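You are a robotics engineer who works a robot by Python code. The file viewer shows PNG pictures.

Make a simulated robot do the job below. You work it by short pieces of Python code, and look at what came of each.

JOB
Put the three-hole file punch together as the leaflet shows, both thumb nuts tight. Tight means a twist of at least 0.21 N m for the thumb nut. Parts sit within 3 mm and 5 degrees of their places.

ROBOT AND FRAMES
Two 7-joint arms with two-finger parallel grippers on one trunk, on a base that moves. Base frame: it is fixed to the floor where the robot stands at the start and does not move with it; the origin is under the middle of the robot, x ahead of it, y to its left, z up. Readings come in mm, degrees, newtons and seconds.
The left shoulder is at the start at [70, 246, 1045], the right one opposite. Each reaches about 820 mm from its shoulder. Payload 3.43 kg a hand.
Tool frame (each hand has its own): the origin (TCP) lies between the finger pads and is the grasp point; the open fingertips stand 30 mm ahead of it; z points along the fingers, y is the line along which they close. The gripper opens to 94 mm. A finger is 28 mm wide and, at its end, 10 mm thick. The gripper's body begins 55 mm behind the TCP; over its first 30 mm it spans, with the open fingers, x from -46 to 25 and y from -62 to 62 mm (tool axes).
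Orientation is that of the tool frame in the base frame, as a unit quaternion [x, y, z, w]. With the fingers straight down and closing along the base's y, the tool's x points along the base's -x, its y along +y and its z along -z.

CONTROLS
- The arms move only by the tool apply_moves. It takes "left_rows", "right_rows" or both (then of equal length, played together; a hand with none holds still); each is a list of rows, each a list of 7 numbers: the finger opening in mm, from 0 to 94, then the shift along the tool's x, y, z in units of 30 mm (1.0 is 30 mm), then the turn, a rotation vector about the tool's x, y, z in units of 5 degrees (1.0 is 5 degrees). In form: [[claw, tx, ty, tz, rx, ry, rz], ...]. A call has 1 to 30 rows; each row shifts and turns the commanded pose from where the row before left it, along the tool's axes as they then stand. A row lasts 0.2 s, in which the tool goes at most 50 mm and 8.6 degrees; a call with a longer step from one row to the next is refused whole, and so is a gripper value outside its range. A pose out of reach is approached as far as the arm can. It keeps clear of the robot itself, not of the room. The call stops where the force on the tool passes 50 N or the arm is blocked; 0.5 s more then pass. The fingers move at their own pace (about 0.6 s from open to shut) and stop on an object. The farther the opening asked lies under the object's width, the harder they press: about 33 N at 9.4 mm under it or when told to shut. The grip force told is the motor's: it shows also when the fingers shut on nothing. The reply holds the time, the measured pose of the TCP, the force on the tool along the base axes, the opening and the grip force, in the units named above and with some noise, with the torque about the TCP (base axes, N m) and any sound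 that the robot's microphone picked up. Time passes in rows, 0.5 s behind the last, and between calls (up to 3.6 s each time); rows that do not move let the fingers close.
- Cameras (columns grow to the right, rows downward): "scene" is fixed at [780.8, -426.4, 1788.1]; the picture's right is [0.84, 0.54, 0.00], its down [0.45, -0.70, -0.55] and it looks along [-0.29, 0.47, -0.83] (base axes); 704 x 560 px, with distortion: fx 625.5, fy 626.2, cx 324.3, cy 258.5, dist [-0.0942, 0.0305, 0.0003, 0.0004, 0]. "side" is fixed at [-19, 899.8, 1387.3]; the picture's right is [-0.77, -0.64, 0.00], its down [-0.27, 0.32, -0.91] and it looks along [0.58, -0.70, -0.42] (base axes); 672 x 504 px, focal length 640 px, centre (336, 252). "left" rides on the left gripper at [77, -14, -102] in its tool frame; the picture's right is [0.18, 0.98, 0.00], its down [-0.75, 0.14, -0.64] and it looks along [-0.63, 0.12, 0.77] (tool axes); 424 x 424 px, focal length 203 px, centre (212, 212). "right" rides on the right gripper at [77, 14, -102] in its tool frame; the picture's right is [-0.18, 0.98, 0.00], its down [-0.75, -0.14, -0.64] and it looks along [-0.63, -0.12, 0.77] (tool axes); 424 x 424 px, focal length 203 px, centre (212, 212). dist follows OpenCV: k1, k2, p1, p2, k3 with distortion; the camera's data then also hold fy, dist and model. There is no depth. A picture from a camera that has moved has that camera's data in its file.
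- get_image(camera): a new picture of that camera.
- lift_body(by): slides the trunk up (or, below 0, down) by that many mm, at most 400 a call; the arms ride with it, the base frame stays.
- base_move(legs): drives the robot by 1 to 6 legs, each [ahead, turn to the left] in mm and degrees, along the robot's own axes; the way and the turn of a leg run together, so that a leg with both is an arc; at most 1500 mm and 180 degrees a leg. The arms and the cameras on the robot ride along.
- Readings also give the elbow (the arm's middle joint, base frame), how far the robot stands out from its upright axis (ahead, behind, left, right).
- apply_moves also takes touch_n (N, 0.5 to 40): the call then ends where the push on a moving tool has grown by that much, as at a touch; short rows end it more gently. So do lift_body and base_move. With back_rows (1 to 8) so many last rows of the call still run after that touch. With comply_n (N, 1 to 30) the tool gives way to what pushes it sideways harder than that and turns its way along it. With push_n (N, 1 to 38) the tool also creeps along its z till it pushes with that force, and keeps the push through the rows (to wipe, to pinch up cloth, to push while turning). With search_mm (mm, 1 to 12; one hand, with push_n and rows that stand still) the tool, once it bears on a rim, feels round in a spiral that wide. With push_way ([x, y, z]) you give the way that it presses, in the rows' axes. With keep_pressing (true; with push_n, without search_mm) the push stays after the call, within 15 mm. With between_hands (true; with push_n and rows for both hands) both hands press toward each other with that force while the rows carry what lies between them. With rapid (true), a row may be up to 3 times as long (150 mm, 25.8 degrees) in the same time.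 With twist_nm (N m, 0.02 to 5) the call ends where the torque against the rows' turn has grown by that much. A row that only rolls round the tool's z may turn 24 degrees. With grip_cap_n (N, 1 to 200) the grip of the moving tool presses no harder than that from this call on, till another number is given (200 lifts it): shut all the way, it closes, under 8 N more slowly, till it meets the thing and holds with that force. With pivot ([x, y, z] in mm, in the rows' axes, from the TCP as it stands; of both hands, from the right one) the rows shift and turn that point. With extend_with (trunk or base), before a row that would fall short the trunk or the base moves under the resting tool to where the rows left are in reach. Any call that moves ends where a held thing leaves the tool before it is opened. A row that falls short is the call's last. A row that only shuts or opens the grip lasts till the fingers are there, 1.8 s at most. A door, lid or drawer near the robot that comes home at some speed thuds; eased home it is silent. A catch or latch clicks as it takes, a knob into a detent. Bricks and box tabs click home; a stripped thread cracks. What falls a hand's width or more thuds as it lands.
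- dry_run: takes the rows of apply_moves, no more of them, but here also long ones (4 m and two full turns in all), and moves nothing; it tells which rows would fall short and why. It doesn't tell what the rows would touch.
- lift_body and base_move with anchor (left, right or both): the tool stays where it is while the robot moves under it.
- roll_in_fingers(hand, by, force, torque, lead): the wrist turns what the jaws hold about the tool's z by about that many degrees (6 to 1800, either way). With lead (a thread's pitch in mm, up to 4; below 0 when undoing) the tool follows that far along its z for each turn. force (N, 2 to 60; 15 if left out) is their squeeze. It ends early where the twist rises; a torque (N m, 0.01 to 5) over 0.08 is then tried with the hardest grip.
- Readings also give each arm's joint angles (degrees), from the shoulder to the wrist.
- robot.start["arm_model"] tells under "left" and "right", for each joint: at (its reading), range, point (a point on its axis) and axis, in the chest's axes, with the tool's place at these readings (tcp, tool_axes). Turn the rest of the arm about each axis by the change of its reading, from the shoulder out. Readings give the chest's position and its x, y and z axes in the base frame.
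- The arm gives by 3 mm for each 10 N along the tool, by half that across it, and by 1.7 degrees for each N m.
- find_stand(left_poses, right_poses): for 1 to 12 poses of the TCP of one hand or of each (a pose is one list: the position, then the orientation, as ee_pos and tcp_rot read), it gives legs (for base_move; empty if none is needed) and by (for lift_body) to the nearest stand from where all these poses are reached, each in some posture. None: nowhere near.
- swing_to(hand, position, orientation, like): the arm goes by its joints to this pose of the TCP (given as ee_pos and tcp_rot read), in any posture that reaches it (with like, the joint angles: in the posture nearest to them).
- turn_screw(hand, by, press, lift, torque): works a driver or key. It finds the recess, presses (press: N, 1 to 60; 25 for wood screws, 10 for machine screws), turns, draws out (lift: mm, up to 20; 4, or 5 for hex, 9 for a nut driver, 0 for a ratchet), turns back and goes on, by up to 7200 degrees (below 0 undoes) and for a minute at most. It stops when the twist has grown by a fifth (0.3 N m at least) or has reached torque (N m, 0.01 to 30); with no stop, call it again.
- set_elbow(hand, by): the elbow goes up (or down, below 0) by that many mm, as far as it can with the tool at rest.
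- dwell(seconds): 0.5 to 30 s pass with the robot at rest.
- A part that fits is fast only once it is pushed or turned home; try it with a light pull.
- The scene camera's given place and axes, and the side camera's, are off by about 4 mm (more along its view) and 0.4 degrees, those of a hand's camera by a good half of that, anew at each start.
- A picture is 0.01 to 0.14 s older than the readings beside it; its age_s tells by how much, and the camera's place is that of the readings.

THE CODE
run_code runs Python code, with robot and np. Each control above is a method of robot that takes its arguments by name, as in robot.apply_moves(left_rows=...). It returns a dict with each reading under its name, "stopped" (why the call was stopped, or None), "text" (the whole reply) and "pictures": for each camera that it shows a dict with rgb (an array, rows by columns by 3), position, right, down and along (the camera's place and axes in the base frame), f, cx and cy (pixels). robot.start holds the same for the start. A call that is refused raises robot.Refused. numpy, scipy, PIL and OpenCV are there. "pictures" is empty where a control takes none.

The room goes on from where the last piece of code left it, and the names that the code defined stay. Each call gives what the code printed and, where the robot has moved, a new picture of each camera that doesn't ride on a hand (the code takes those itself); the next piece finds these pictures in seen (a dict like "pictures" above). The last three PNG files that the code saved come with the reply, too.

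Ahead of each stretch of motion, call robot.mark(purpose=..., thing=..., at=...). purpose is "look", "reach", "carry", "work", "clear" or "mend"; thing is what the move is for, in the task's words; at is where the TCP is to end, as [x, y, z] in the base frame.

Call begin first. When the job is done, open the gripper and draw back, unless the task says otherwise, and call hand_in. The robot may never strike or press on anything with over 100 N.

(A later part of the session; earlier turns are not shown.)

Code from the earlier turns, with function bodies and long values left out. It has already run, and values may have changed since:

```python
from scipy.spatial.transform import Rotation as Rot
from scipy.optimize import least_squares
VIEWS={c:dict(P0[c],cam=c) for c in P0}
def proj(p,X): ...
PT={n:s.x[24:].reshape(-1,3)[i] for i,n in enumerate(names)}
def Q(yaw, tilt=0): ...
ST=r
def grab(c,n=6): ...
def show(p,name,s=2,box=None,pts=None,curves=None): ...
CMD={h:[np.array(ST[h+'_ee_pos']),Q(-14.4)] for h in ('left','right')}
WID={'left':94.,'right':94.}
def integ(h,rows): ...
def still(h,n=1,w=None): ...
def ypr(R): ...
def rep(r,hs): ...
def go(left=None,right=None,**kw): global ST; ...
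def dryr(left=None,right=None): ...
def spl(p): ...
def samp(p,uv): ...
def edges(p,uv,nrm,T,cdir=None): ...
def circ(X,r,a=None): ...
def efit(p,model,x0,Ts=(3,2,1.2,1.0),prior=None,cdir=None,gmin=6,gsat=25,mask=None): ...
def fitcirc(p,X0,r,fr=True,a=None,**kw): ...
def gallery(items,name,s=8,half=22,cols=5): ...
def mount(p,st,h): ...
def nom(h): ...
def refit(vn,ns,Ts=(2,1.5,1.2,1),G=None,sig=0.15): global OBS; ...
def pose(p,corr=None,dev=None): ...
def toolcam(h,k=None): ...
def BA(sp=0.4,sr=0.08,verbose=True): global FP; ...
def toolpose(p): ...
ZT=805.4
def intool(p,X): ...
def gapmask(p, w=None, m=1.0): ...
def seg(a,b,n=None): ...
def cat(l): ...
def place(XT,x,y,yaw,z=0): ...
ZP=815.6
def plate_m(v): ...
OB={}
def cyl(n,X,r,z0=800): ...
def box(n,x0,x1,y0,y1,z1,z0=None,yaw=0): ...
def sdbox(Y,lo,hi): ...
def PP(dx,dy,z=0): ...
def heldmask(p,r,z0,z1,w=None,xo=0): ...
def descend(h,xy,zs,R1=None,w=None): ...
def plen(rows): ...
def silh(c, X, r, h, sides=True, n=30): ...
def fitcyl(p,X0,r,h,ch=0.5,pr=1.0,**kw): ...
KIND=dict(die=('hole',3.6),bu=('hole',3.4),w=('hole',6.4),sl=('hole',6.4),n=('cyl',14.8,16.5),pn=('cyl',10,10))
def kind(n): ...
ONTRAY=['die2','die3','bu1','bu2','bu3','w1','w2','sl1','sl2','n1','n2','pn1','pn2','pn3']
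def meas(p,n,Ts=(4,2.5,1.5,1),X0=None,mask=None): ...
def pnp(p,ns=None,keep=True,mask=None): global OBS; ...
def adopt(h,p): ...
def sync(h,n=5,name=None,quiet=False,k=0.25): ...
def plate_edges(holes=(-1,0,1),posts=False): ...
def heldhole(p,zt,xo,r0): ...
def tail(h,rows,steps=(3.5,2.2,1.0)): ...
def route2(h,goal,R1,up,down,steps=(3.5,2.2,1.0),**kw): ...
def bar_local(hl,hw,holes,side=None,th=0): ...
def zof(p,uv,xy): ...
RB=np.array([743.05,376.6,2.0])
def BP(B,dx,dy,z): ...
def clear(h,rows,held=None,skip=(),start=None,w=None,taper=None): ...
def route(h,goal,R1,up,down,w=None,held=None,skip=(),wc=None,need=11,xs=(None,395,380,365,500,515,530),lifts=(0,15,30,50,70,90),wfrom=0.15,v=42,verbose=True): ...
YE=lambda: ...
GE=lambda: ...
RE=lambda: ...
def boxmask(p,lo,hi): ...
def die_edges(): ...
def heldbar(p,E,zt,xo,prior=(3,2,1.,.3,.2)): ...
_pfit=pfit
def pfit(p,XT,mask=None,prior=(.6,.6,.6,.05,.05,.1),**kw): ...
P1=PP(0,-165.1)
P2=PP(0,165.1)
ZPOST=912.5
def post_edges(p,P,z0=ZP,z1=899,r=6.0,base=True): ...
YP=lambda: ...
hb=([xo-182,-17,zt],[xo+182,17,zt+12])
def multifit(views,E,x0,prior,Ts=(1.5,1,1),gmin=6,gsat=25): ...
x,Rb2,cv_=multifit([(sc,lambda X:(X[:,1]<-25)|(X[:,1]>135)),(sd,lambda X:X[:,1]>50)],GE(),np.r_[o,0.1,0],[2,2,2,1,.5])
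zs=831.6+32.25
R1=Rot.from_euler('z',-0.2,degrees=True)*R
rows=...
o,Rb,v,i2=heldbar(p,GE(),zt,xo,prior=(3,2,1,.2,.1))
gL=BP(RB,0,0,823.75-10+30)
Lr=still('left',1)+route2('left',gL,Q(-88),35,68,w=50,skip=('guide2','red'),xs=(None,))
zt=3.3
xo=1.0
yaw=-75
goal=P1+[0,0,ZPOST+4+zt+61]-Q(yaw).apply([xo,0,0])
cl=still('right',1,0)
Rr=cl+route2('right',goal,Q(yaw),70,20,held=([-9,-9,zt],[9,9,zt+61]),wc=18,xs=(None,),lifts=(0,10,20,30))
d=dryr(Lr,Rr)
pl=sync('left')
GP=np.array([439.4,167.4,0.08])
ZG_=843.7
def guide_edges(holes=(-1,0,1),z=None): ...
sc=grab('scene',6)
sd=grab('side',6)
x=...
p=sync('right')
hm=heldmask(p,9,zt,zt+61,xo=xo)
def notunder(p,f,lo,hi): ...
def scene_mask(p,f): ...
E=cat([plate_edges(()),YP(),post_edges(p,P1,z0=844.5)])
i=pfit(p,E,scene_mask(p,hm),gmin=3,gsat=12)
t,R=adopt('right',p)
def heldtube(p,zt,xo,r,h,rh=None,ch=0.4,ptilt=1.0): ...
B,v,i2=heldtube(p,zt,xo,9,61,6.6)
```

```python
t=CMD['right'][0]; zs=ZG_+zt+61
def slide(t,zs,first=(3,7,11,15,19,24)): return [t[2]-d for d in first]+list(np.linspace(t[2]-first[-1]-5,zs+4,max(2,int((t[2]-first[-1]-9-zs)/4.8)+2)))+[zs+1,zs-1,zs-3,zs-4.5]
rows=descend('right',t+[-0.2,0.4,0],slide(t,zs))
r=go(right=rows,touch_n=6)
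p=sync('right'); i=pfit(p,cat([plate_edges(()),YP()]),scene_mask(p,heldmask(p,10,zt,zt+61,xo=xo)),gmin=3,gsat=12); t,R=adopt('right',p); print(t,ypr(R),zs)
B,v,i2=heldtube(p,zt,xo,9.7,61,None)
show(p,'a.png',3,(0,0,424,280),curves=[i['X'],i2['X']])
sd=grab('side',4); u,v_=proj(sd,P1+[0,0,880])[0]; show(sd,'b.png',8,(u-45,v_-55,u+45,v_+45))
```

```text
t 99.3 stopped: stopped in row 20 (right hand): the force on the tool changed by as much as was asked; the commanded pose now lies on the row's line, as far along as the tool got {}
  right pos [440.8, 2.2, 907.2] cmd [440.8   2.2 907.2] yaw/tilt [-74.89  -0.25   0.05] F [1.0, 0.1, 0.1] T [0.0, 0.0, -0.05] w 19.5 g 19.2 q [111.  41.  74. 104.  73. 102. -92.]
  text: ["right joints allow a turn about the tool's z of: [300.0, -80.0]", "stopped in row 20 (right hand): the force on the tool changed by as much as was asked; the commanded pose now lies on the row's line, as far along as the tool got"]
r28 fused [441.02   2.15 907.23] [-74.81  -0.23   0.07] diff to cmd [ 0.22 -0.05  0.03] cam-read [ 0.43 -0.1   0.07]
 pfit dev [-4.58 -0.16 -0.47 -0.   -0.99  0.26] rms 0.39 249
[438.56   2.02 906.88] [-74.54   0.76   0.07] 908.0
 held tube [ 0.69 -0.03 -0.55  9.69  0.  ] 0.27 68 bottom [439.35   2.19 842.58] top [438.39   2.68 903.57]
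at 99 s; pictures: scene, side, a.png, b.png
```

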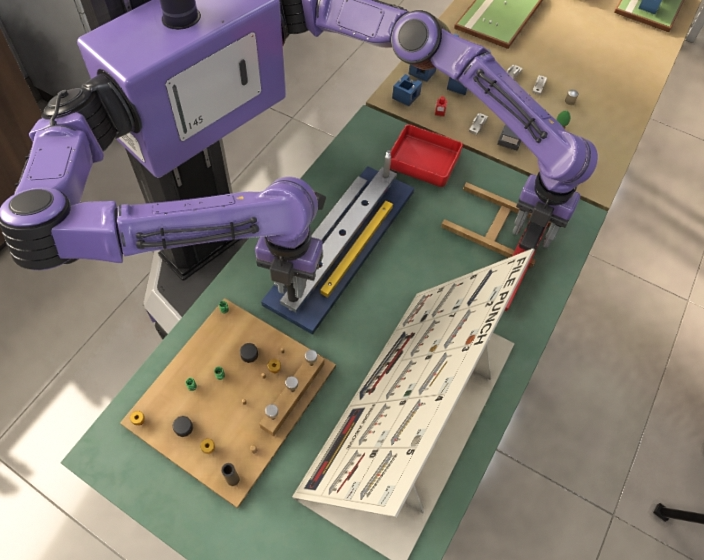

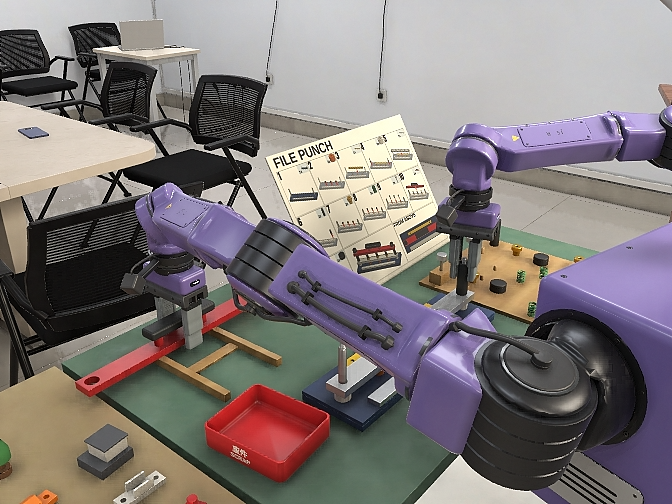

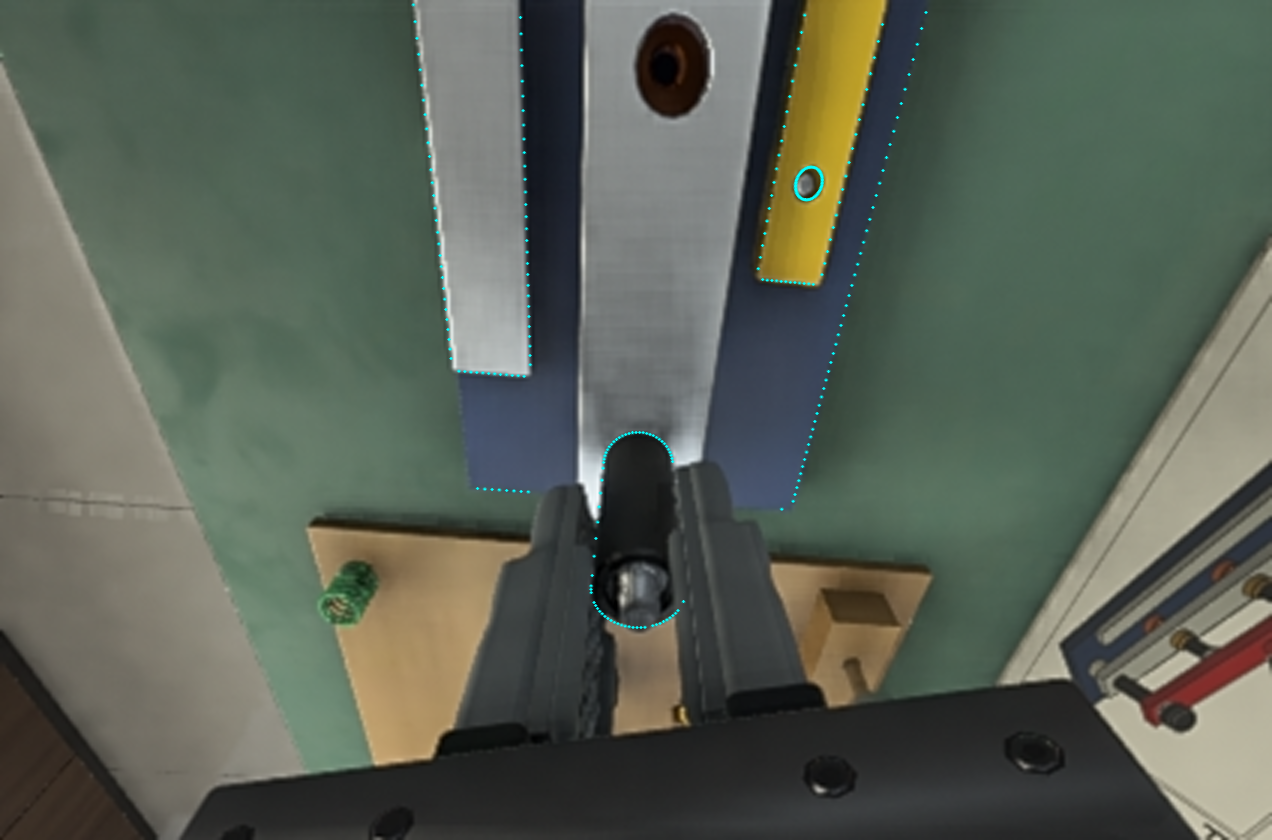

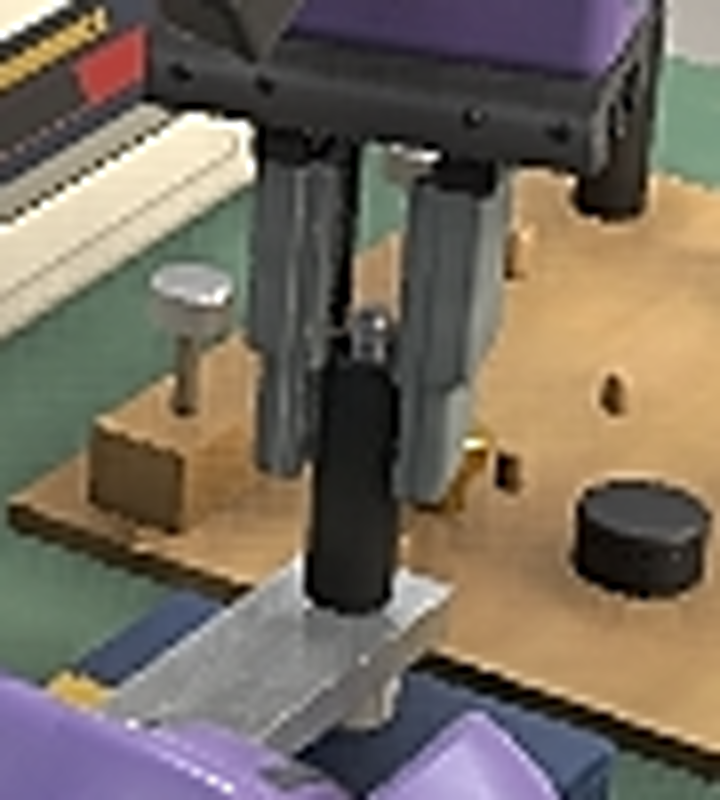

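```python
def efit(p,model,x0,Ts=(3,2,1.2,1.0),prior=None,cdir=None,gmin=6,gsat=25,mask=None):
    x=np.array(x0,float); x0=x.copy()
    for T in Ts:
        X,Tn=model(x); uv=proj(p,X); tg=proj(p,X+0.05*Tn)-uv; tg/=np.linalg.norm(tg,axis=1)[:,None]; n=np.stack([-tg[:,1],tg[:,0]],1)
        e,g=edges(p,uv,n,T,cdir); w=np.clip((g-gmin)/(gsat-gmin),0,1)
        if mask is not None: w=w*mask(X,uv)
        raw=lambda y: np.sum((proj(p,model(y)[0])-e)*n,1)
        wr=np.ones(len(w))
        for it in range(5):
            def f(y):
                r_=raw(y)*np.sqrt(w*wr)/0.25
                return r_ if prior is None else np.r_[r_,(y-x0)/np.array(prior)]
            x=least_squares(f,x).x; wr=1/(1+(raw(x)/max(0.35,T*.25))**2)
    rr=raw(x)[w>0.3]
    return x,dict(rms=float(np.sqrt(np.mean(np.minimum(rr**2,1)))) if len(rr) else 9,n=int((w>0.3).sum()),X=model(x)[0][w>0.3],e=e,w=w)
def pfit(p,XT,mask=None,prior=(.6,.6,.6,.07,.07,.1),**kw): return _pfit(p,XT,mask,prior=prior,**kw)
# place of the yellow and guide bars as they lie
for vn,r_,z0,z1 in (('r17',12,21.9,38),('r27',10,3,65),('r28',10,3,65),('r21',12,20.5,37)):
    q=VIEWS[vn]; hm=heldmask(q,r_,z0,z1); mk=scene_mask(q,hm) if vn in('r27','r28') else hm
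    pfit(q,cat([plate_edges(()),post_edges(q,P2 if vn=='r21' else P1,z0=844.5 if vn=='r27' else ZP,z1=899)]) if vn!='r28' else plate_edges(()),mk,gmin=3,gsat=12); print(toolpose(q)[0])
    if vn!='r21':
        print(' yellow',efit(q,lambda y:place(bar_local(120,8.1,[(-100,3.05)]),y[0],y[1],y[2],y[3]),[473.5,168,0.06,829.6],Ts=(2,1,1),prior=[1,1,.1,.3],gmin=3,gsat=12,mask=hm)[0])
    if vn in('r27','r28'):
        print(' guide',efit(q,lambda y:place(bar_local(182,y[4],[(-83.05,y[5])]),y[0],y[1],y[2],y[3]),[*GP,843.7,17,7.3],Ts=(2,1,1),prior=[1,1,.1,.1,.3,.3],gmin=3,gsat=12,mask=hm)[0])
t,R=adopt('right',VIEWS['r28'])
cyl('s_1',P1+[0,0,904.3],10,844); cyl('peg3',[527.9,-244.1,815],3)
WID['right']=32; yaw=-80
rows=still('right',1)+route2('right',[*PT['sl2'][:2],PT['sl2'][2]-27+30],Q(yaw),50,50,skip=('sl2',),xs=(None,))
print(clear('right',rows,skip=('sl2',))); d=dryr(right=rows); print(d)
```

```text
pfit dev [ 0.33 -0.18  0.41 -0.01 -0.02  0.07] rms 0.25 242
[438.94   5.25 954.56]
 yellow [473.85 168.34   0.15 829.68]
 pfit dev [-0.42 -0.09  0.17 -0.01  0.01  0.02] rms 0.24 246
[440.55   2.43 982.23]
 yellow [474.05 167.97   0.06 829.65]
 guide [439.7  167.41   0.06 843.76  17.19   7.22]
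 pfit dev [-0.78  0.11  0.17  0.    0.04  0.05] rms 0.28 128
[440.22   2.27 907.4 ]
 yellow [473.84 168.15   0.21 829.82]
 guide [439.84 167.42   0.08 843.7   17.06   7.34]
 pfit dev [-0.12  1.26 -0.51  0.09 -0.01  0.06] rms 0.25 276
[438.47 334.78 952.96]
route 381 12 rows {'finger': (11.3, 'post1', 2), 'body': (60.3, 'post1', 0), 'cam': (101.1, 'pn3', 11)} [[440.0, 2.0, 957.0], [527.0, -299.0, 919.0], [527.0, -299.0, 876.0]]
{'finger': (5.8, 's_1', 1), 'body': (49.9, 'post1', 0), 'cam': (86.0, 'pn3', 15)}
every row is in reach
at 99 s; pictures: scene, side
```

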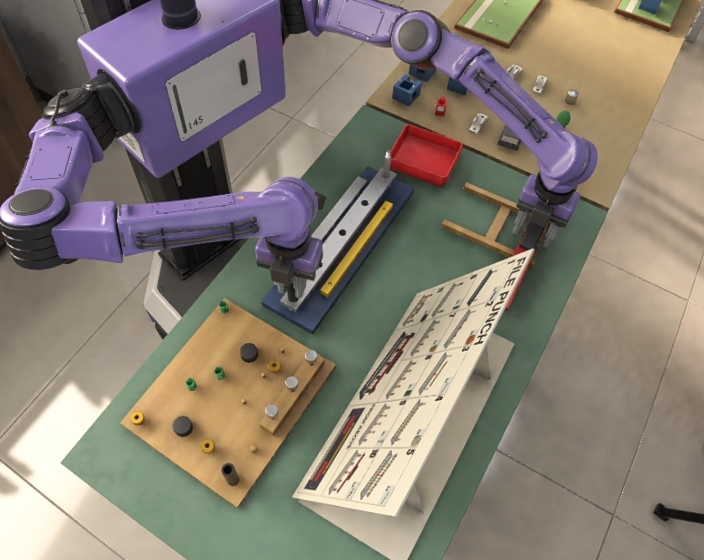

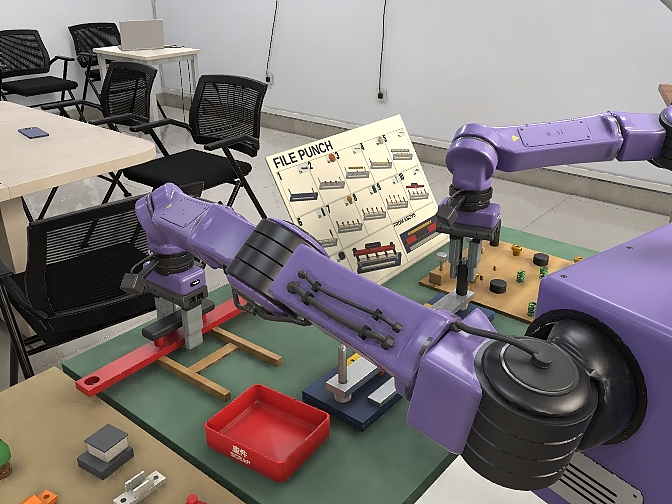

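```python
YP=lambda: place(bar_local(120,8.1,[(100,3.05),(-100,3.05)]),473.9,168.15,0.14,829.7)
GP=np.array([439.7,167.45,0.08])
robot.mark(purpose='reach',thing='second sleeve',at=[527,-299,869])
r=go(right=rows)
KIND['sl']=('hole',6.9)
p=sync('right'); cv_=pnp(p); X,r_,i,ok=meas(p,'sl2'); print(intool(p,X),intool(p,PT['sl2']),r_,i['rms'],i['n'])
show(p,'a.png',3,(0,0,424,280),curves=cv_,pts=[PT[n] for n in PT if n in OB])
```

```text
t 103.2 stopped: None {}
  right pos [526.2, -298.9, 869.8] cmd [ 527.31 -298.71  869.38] yaw/tilt [-79.86   0.32   0.03] F [0.0, -0.8, 1.0] T [0.02, -0.03, 0.01] w 32.4 g 0.1 q [ 103.   39.   64.   46.   79.  101. -142.]
  text: ["right joints allow a turn about the tool's z of: [320.0, -30.0]"]
r29 fused [ 526.46 -298.94  870.3 ] [-79.77   0.22   0.02] diff to cmd [-0.84 -0.23  0.92] cam-read [ 0.52 -0.09  1.  ]
 pnp dev [-0.33  0.37 -1.09  0.03  0.   -0.05] [('bu2', np.float64(3.9), [-0.4, 0.2]), ('sl2', np.float64(6.5), [0.2, -0.2]), ('n2', np.float64(14.9), [0.0, -0.1])]
 true [ 526.07 -298.52  869.18] [-79.82   0.22   0.05]
[-0.66  1.37  2.8 ] [-0.4   1.17  2.8 ] 6.544784282919929 0.37432782210379323 71
at 103 s; pictures: scene, side, a.png
```

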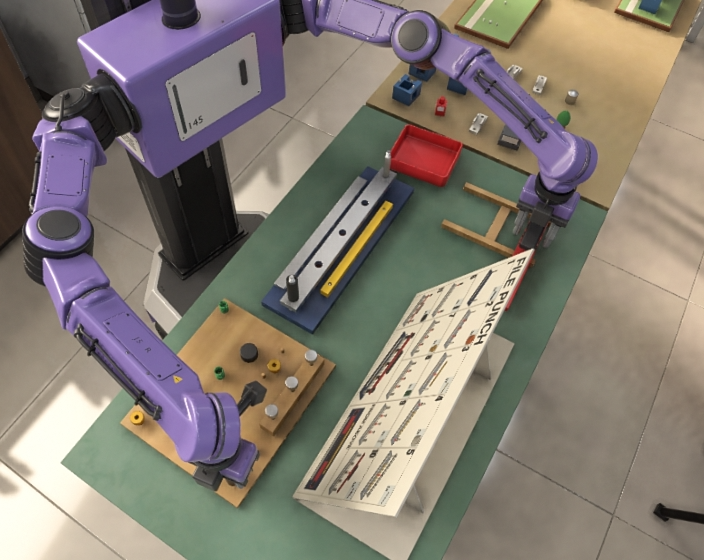

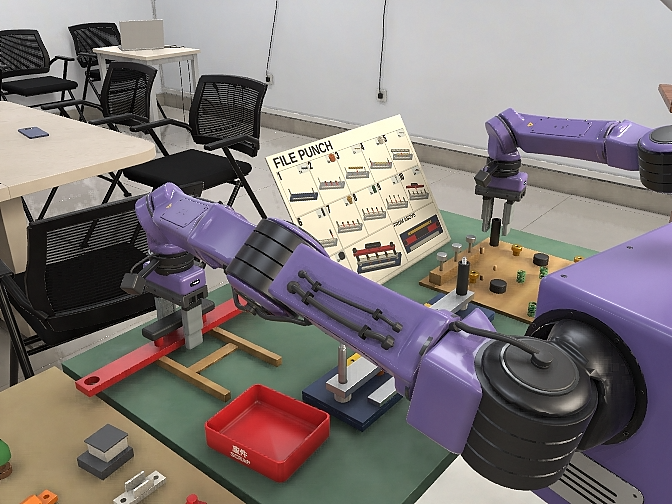

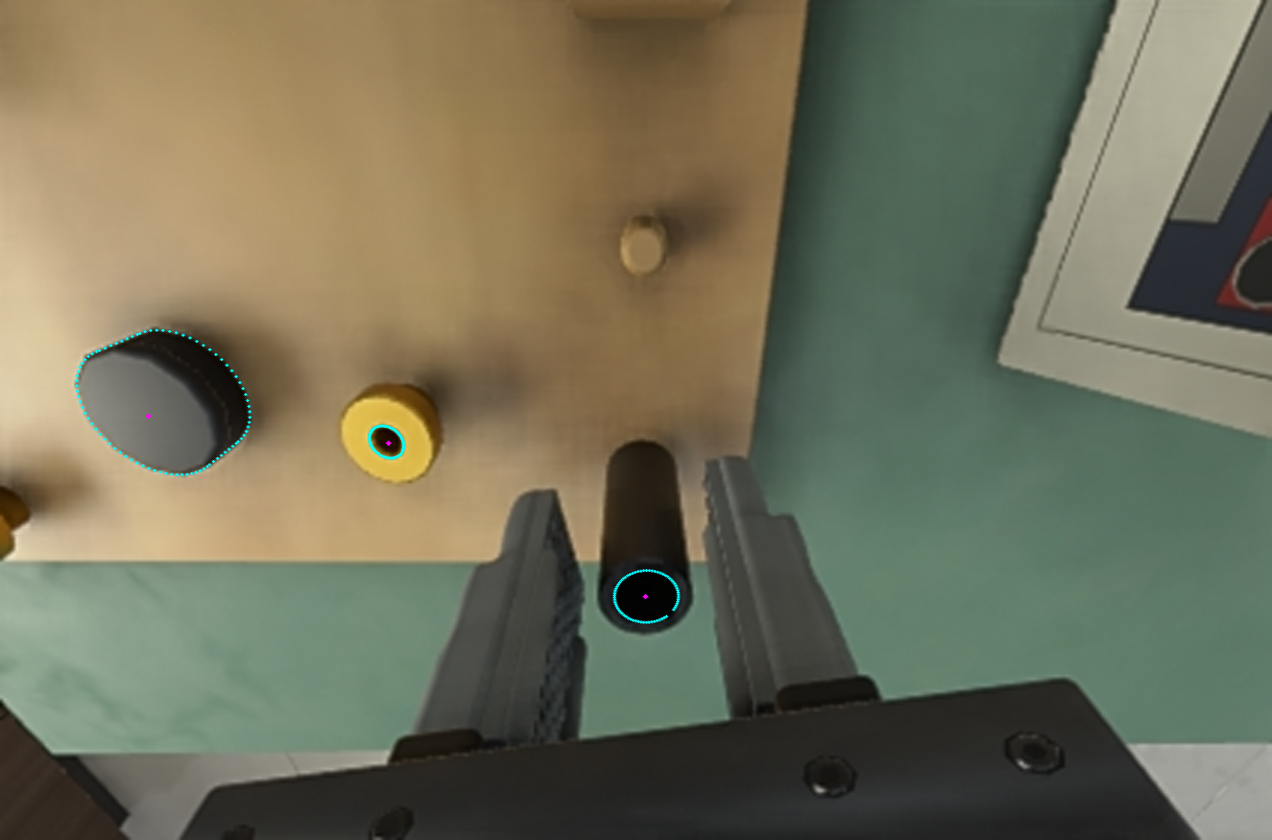

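```python
OB.pop('sl2'); ONTRAY.remove('sl2')
zt=2.8; xo=-0.6; yaw=-65
goal=P2+[0,0,ZPOST+4+zt+61]-Q(yaw).apply([xo,0,0])
cl=still('right',1,0); WID['right']=0
rows=cl+route2('right',goal,Q(yaw),70,20,held=([-10,-10,zt],[10,10,zt+61]),wc=20,xs=(None,500),lifts=(0,10,20,30))
d=dryr(right=rows); print(d); assert 'every' in d
robot.mark(purpose='carry',thing='second sleeve',at=[440,333,907])
r=go(right=rows)
p=sync('right'); hm=heldmask(p,10,zt,zt+61,xo=xo)
E=cat([plate_edges(()),YP(),post_edges(p,P2,z0=844.5)])
i=pfit(p,E,scene_mask(p,hm),gmin=3,gsat=12); t,R=adopt('right',p); print(t,ypr(R))
B,v,i2=heldtube(p,zt,xo,9.7,61,6.8); print(P2)
show(p,'a.png',3,(0,0,424,280),curves=[i['X'],i2['X']]); show(p,'b.png',8,(165,100,265,225),curves=[i['X'],i2['X']])
```

```text
route 702 20 rows {'finger': (29.9, 'post1', 9), 'body': (96.8, 'leaflet', 0), 'cam': (96.2, 'pn3', 0), 'held': (19.1, 'post2', 19)} [[526.0, -299.0, 939.0], [439.0, 334.0, 1000.0], [439.0, 334.0, 987.0]]
right hand would fall short: row 20, 21 (row 20: the arm would meet the other arm; short by 6.0 mm and 0.0 degrees; the last pose is in reach with the trunk moved by -50.0 mm; with extend_with the robot looks for a place from which the rows are in reach)
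Traceback (most recent call last):
  File "code58", line 7, in <module>
    d=dryr(right=rows); print(d); assert 'every' in d
                                         ^^^^^^^^^^^^
AssertionError
at 103 s; pictures: scene, side
```

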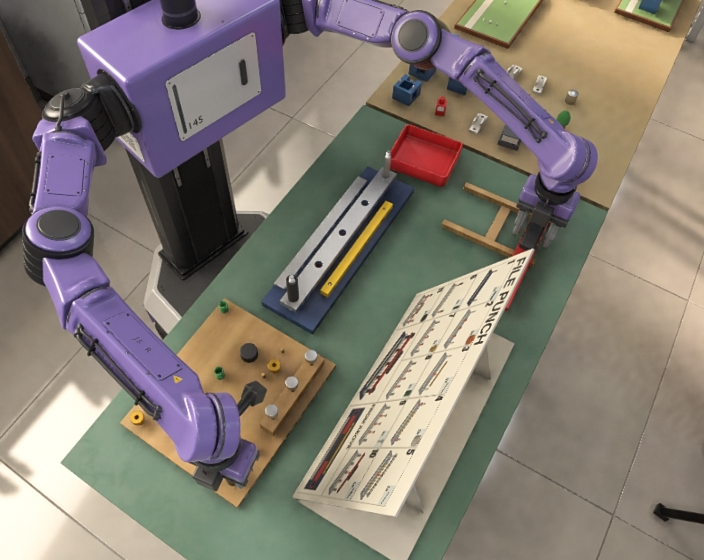

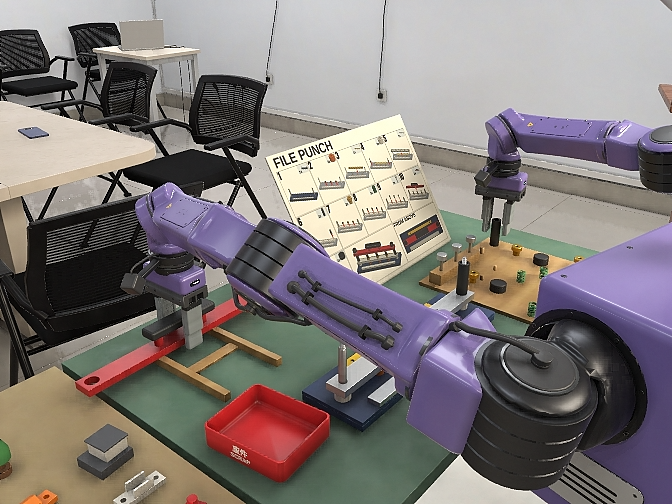

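```python
for yaw in (-50,-40,-30,-15):
    goal=P2+[0,0,ZPOST+4+zt+61]-Q(yaw).apply([xo,0,0])
    rows=cl+route2('right',goal,Q(yaw),70,20,held=([-10,-10,zt],[10,10,zt+61]),wc=20,xs=(None,),lifts=(0,),verbose=False)
    print(yaw,len(rows),dryr(right=rows+[[0,0,0,.7,0,0,0]]*4))
print(ST['left_elbow'])
```

```text
-50 24 right hand would fall short: row 21, 25, 26, 27, 28 (row 21: the arm would meet the other arm; short by 7.0 mm and 0.0 degrees; another posture of the arm reaches the last pose; with extend_with the robot looks for a place from which the rows are in reach)
-40 24 right hand would fall short: row 25, 26, 27, 28 (row 25: the arm would meet the other arm; short by 20.0 mm and 0.0 degrees; another posture of the arm reaches the last pose; with extend_with the robot looks for a place from which the rows are in reach)
-30 24 every row is in reach
-15 24 every row is in reach
[419.8, 463.4, 1078.1]
at 103 s; pictures: scene, side
```

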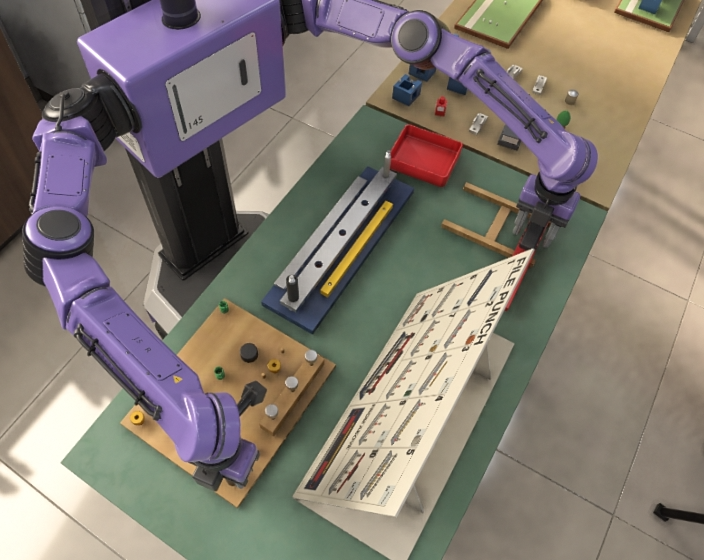

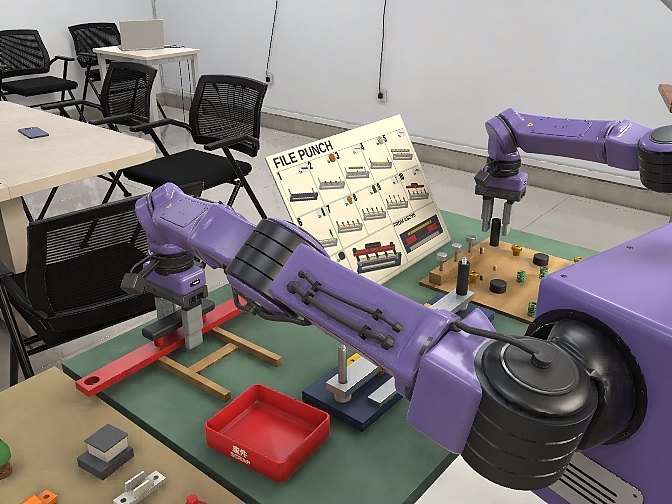

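```python
yaw=-20
goal=P2+[0,0,ZPOST+4+zt+61]-Q(yaw).apply([xo,0,0])
rows=cl+route2('right',goal,Q(yaw),70,20,held=([-10,-10,zt],[10,10,zt+61]),wc=20,xs=(None,),lifts=(0,))
d=dryr(right=rows+[[0,0,0,.7,0,0,0]]*4); print(d); assert 'every' in d
robot.mark(purpose='carry',thing='second sleeve',at=[440,333,907])
r=go(right=rows)
p=sync('right'); hm=heldmask(p,10,zt,zt+61,xo=xo)
E=cat([plate_edges(()),YP(),post_edges(p,P2,z0=844.5)])
i=pfit(p,E,scene_mask(p,hm),gmin=3,gsat=12); t,R=adopt('right',p); print(t,ypr(R))
B,v,i2=heldtube(p,zt,xo,9.7,61,6.8); print(P2)
show(p,'a.png',3,(0,0,424,280),curves=[i['X'],i2['X']]); show(p,'b.png',8,(165,100,265,225),curves=[i['X'],i2['X']])
```

```text
route 702 20 rows {'finger': (29.4, 'post1', 10), 'body': (96.8, 'leaflet', 0), 'cam': (96.2, 'pn3', 0), 'held': (19.1, 'post2', 19)} [[526.0, -299.0, 939.0], [439.0, 333.0, 1000.0], [439.0, 333.0, 987.0]]
every row is in reach
t 108.9 stopped: None {}
  right pos [439.8, 333.2, 980.7] cmd [438.84 333.31 980.3 ] yaw/tilt [-20.04  -0.02  -0.11] F [0.6, 0.2, -1.2] T [-0.04, 0.02, 0.0] w 19.2 g 19.8 q [ 116.  -16.   84.   65.   83.  109. -130.]
  text: ["right joints allow a turn about the tool's z of: [10.0, -40.0]"]
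r30 fused [440.18 333.44 981.55] [-20.04  -0.04  -0.09] diff to cmd [1.33 0.14 1.25] cam-read [0.75 0.48 1.7 ]
 pfit dev [-0.31 -0.4  -0.39  0.09  0.02  0.03] rms 0.28 767
[439.86 333.23 981.08] [-20.02  -0.05  -0.  ]
 held tube [-1.37  0.27 -0.37  9.56  6.72] 0.4 133 bottom [441.54 332.89 917.28] top [441.23 333.02 978.28]
[439.41 333.1    0.  ]
at 109 s; pictures: scene, side, a.png, b.png
```

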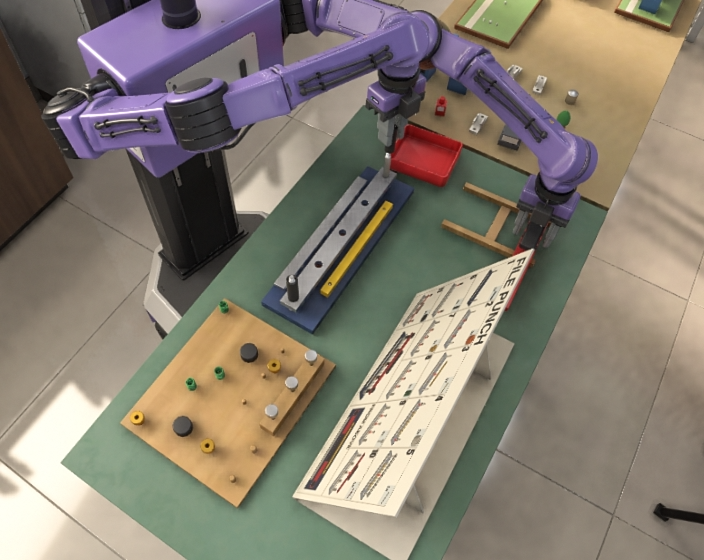

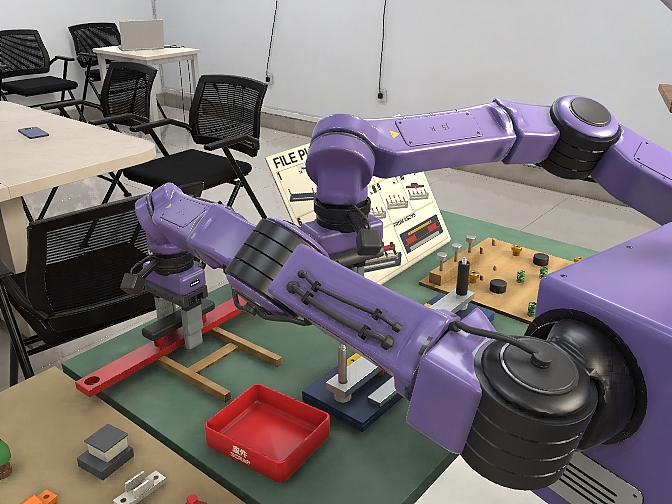

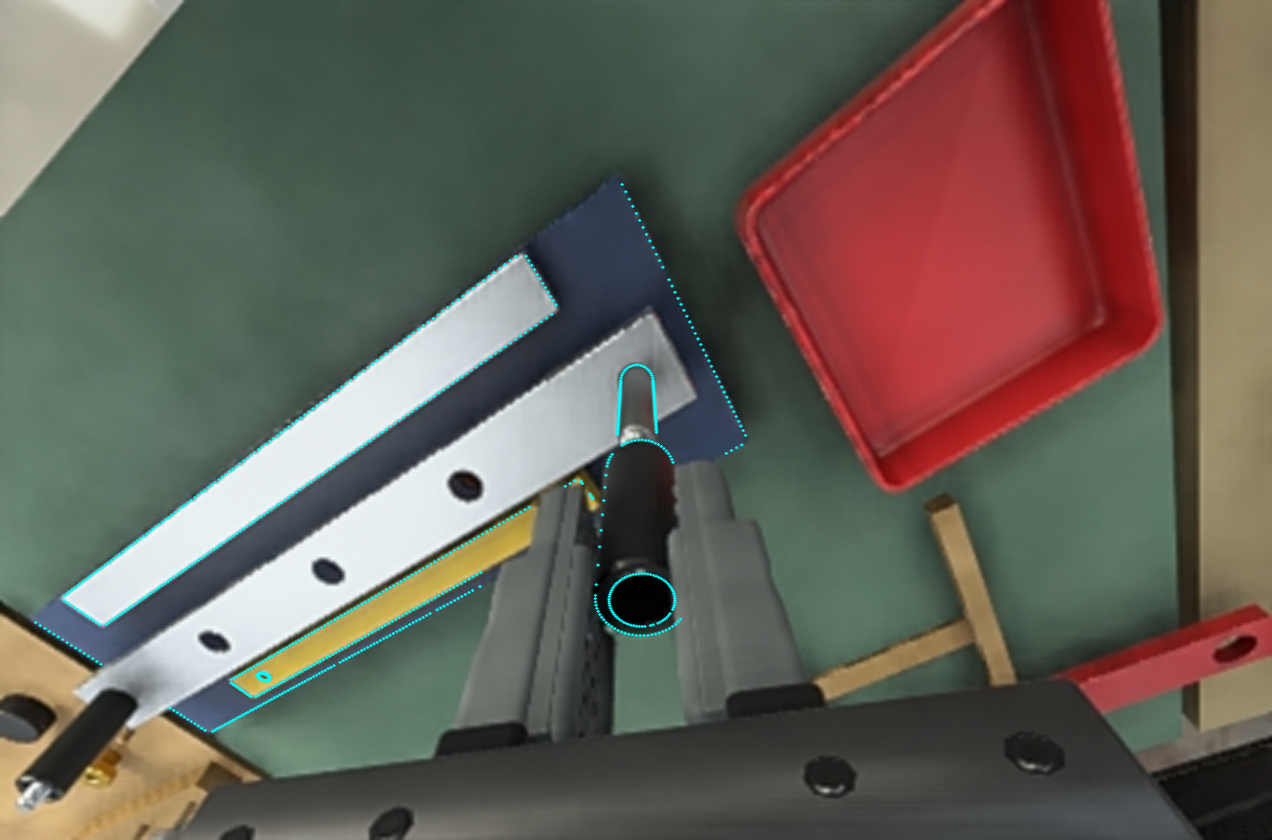

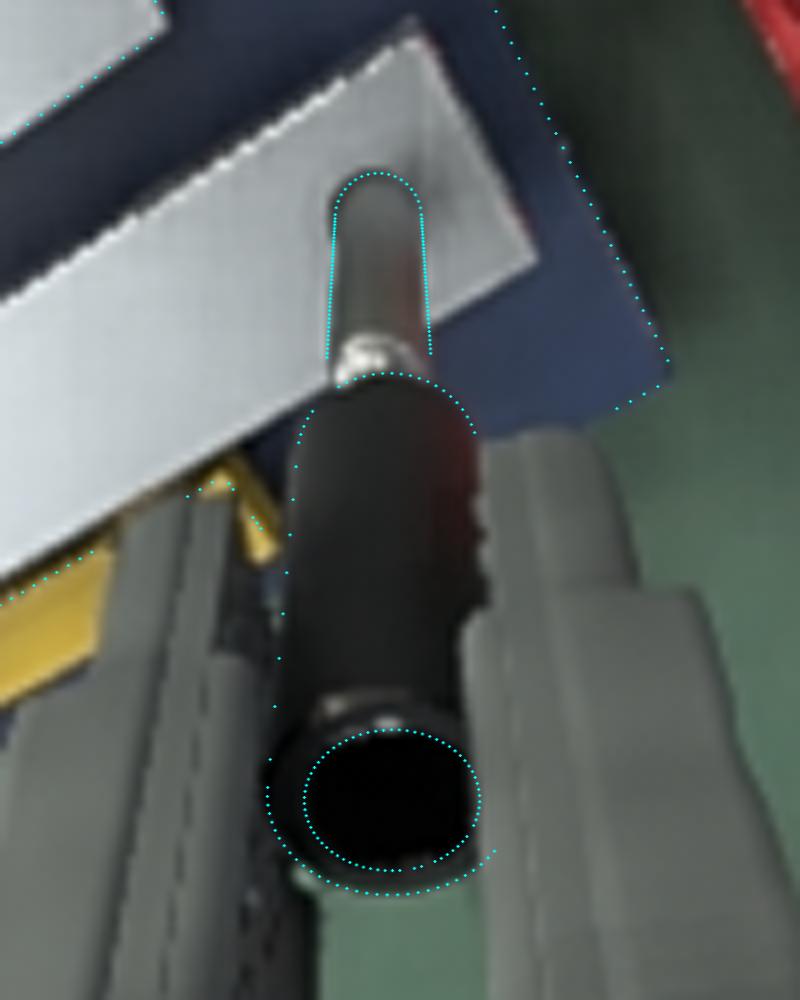

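```python
t=CMD['right'][0]; zs=ZG_+zt+60.3
rows=descend('right',t+[-1.55,0.1,0],slide(t,zs))
r=go(right=rows,touch_n=6)
p=sync('right'); i=pfit(p,cat([plate_edges(()),YP()]),scene_mask(p,heldmask(p,10,zt,zt+61,xo=xo)),gmin=3,gsat=12); t,R=adopt('right',p); print(t,ypr(R),zs)
B,v,i2=heldtube(p,zt,xo,9.7,60.3,None)
show(p,'a.png',3,(0,0,424,280),curves=[i['X'],i2['X']])
```

```text
t 113.5 stopped: stopped in row 20 (right hand): the force on the tool changed by as much as was asked; the commanded pose now lies on the row's line, as far along as the tool got {}
  right pos [440.0, 332.9, 908.2] cmd [440.  332.9 908.2] yaw/tilt [-20.04  -0.13  -0.09] F [-0.4, 0.3, 0.0] T [0.05, -0.03, -0.04] w 19.2 g 19.4 q [ 108.  -15.   81.   70.   80.  101. -123.]
  text: ["right joints allow a turn about the tool's z of: [330.0, -50.0]", "stopped in row 20 (right hand): the force on the tool changed by as much as was asked; the commanded pose now lies on the row's line, as far along as the tool got"]
r31 fused [439.27 333.13 908.32] [-20.02  -0.11  -0.13] diff to cmd [-0.73  0.23  0.12] cam-read [-1.46  0.46  0.24]
 pfit dev [-1.33  0.63 -0.27  0.01  0.04 -0.04] rms 0.41 406
[437.85 333.74 908.  ] [-20.06  -0.14  -0.11] 906.8
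 held tube [-1.29  0.15 -0.3   9.66  0.  ] 0.3 64 bottom [439.25 333.2  844.9 ] top [439.11 333.43 905.2 ]
at 114 s; pictures: scene, side, a.png
```

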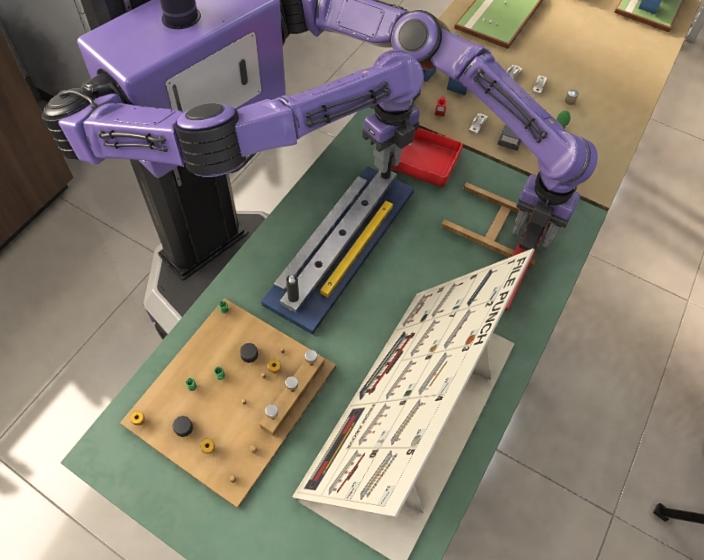

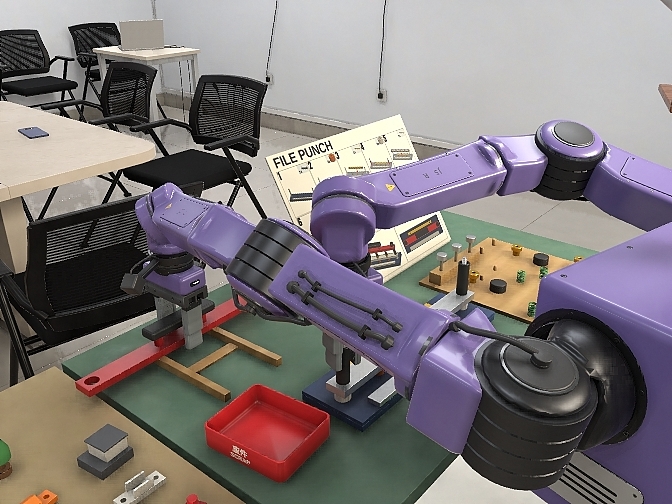

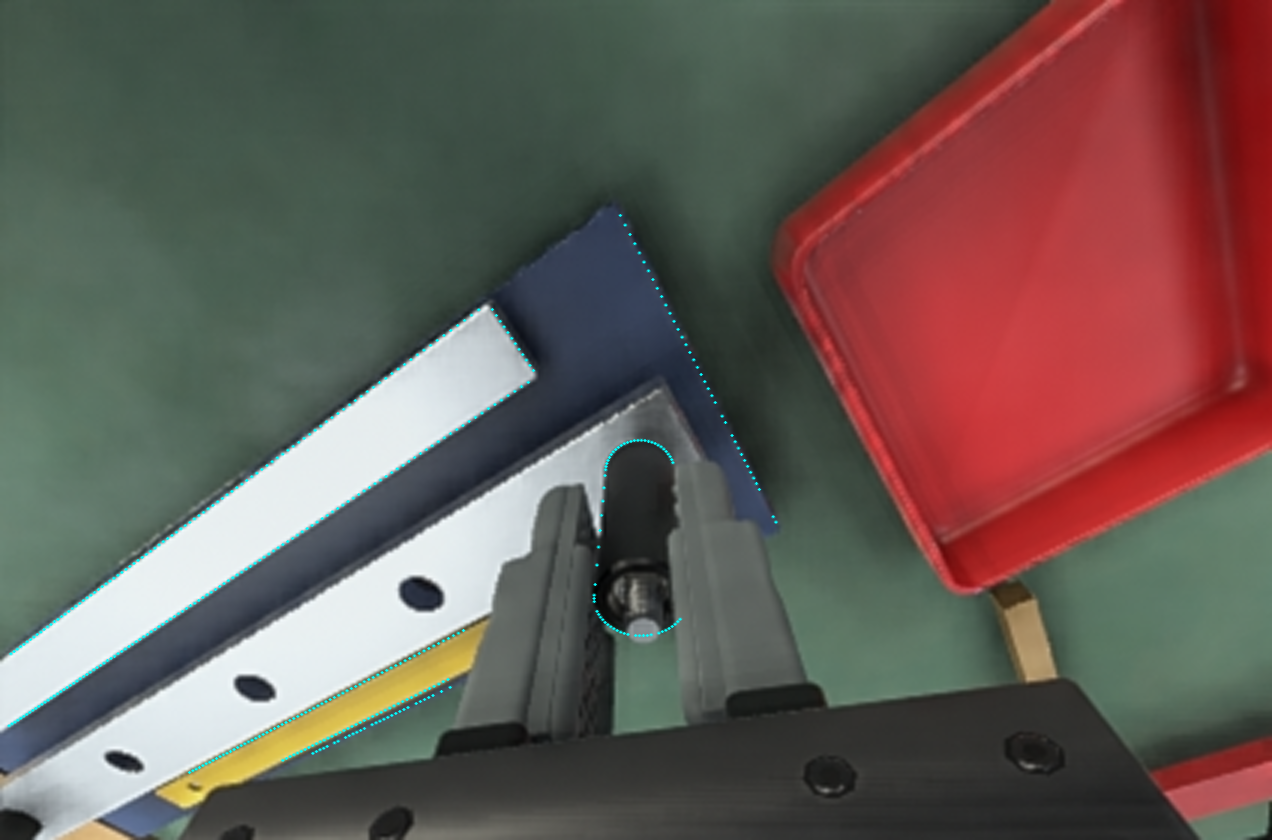

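```python
G=[]
for vn,n in (('r10','bu2'),('R2','bu3'),('r23','bu1'),('side','bu1'),('side','bu2')):
    q=VIEWS[vn]; c=pose(q)[1]; X0=PT[n]
    def m(v):
        A=silh(c,[v[0],v[1],X0[2]-.4],v[2],v[3]-.8); d=c[:2]-v[:2]; a0=np.arctan2(d[1],d[0])
        B_=circ([v[0],v[1],X0[2]-21.2+.4],v[4],a0+np.linspace(-1.4,1.4,24)); return cat([A,B_])
    v,i=efit(q,m,[X0[0],X0[1],11,10,7],Ts=(2,1.5,1),prior=[1,1,.5,2,1],gmin=3,gsat=12); print(vn,n,v-[X0[0],X0[1],0,0,0],i['rms']); G.append((q,X0-[0,0,10],[i['X']],n))
for vn,n in (('r13','sp2'),('r13','sp3'),('r10','sp3'),('r20','sp3'),('r6','sp2'),('r6','sp3'),('R2','sp1'),('r19','sp1'),('r28','sp1'),('side','sp1')):
    q=VIEWS[vn]; c=pose(q)[1]; X0=PT[n]
    v,i=efit(q,lambda v:silh(c,[v[0],v[1],v[3]-.5],v[2],v[3]-ZT-1),[X0[0],X0[1],7.3,829.5],Ts=(3,2,1.5,1),prior=[2,2,1,1],gmin=3,gsat=12); print(vn,n,v,i['rms']); G.append((q,X0-[0,0,10],[i['X']],n))
gallery(G,'a.png',5,32,5)
q=VIEWS['r6']; show(q,'b.png',8,(280,100,370,180)); show(VIEWS['r20'],'c.png',6,(290,45,424,225))
```

```text
r10 bu2 [ 0.31 -0.21 10.88  8.6   6.46] 0.17100858984051878
R2 bu3 [ 0.81 -0.52 10.62  9.41  6.7 ] 0.30227843057372555
r23 bu1 [-0.54 -0.87 10.56  9.23  6.65] 0.25308425625510006
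side bu1 [-1.27  3.19 10.1   7.37  3.66] 0.3422564576207651
side bu2 [-0.2   0.88 10.69  8.66  5.3 ] 0.23157539061740834
r13 sp2 [ 406.29 -172.11    7.26  825.5 ] 0.47318560463300935
r13 sp3 [ 377.98 -214.95    7.64  825.69] 0.38147533545662815
r10 sp3 [ 379.6  -214.42    7.67  826.7 ] 0.32155734655445983
r20 sp3 [ 377.74 -214.5     7.69  824.99] 0.34152299416422155
r6 sp2 [ 405.37 -173.28    7.54  826.19] 0.3245739318757766
r6 sp3 [ 377.36 -215.57    7.15  825.56] 0.3877431884257165
R2 sp1 [336.79 -67.13   6.92 829.35] 0.4279116122576722
r19 sp1 [336.88 -68.78   6.74 829.15] 0.31774040412406057
r28 sp1 [336.38 -68.91   7.16 827.97] 0.4017864245481667
side sp1 [337.21 -66.66   5.87 829.63] 0.23629636530591783
at 114 s; pictures: a.png, b.png, c.png
```

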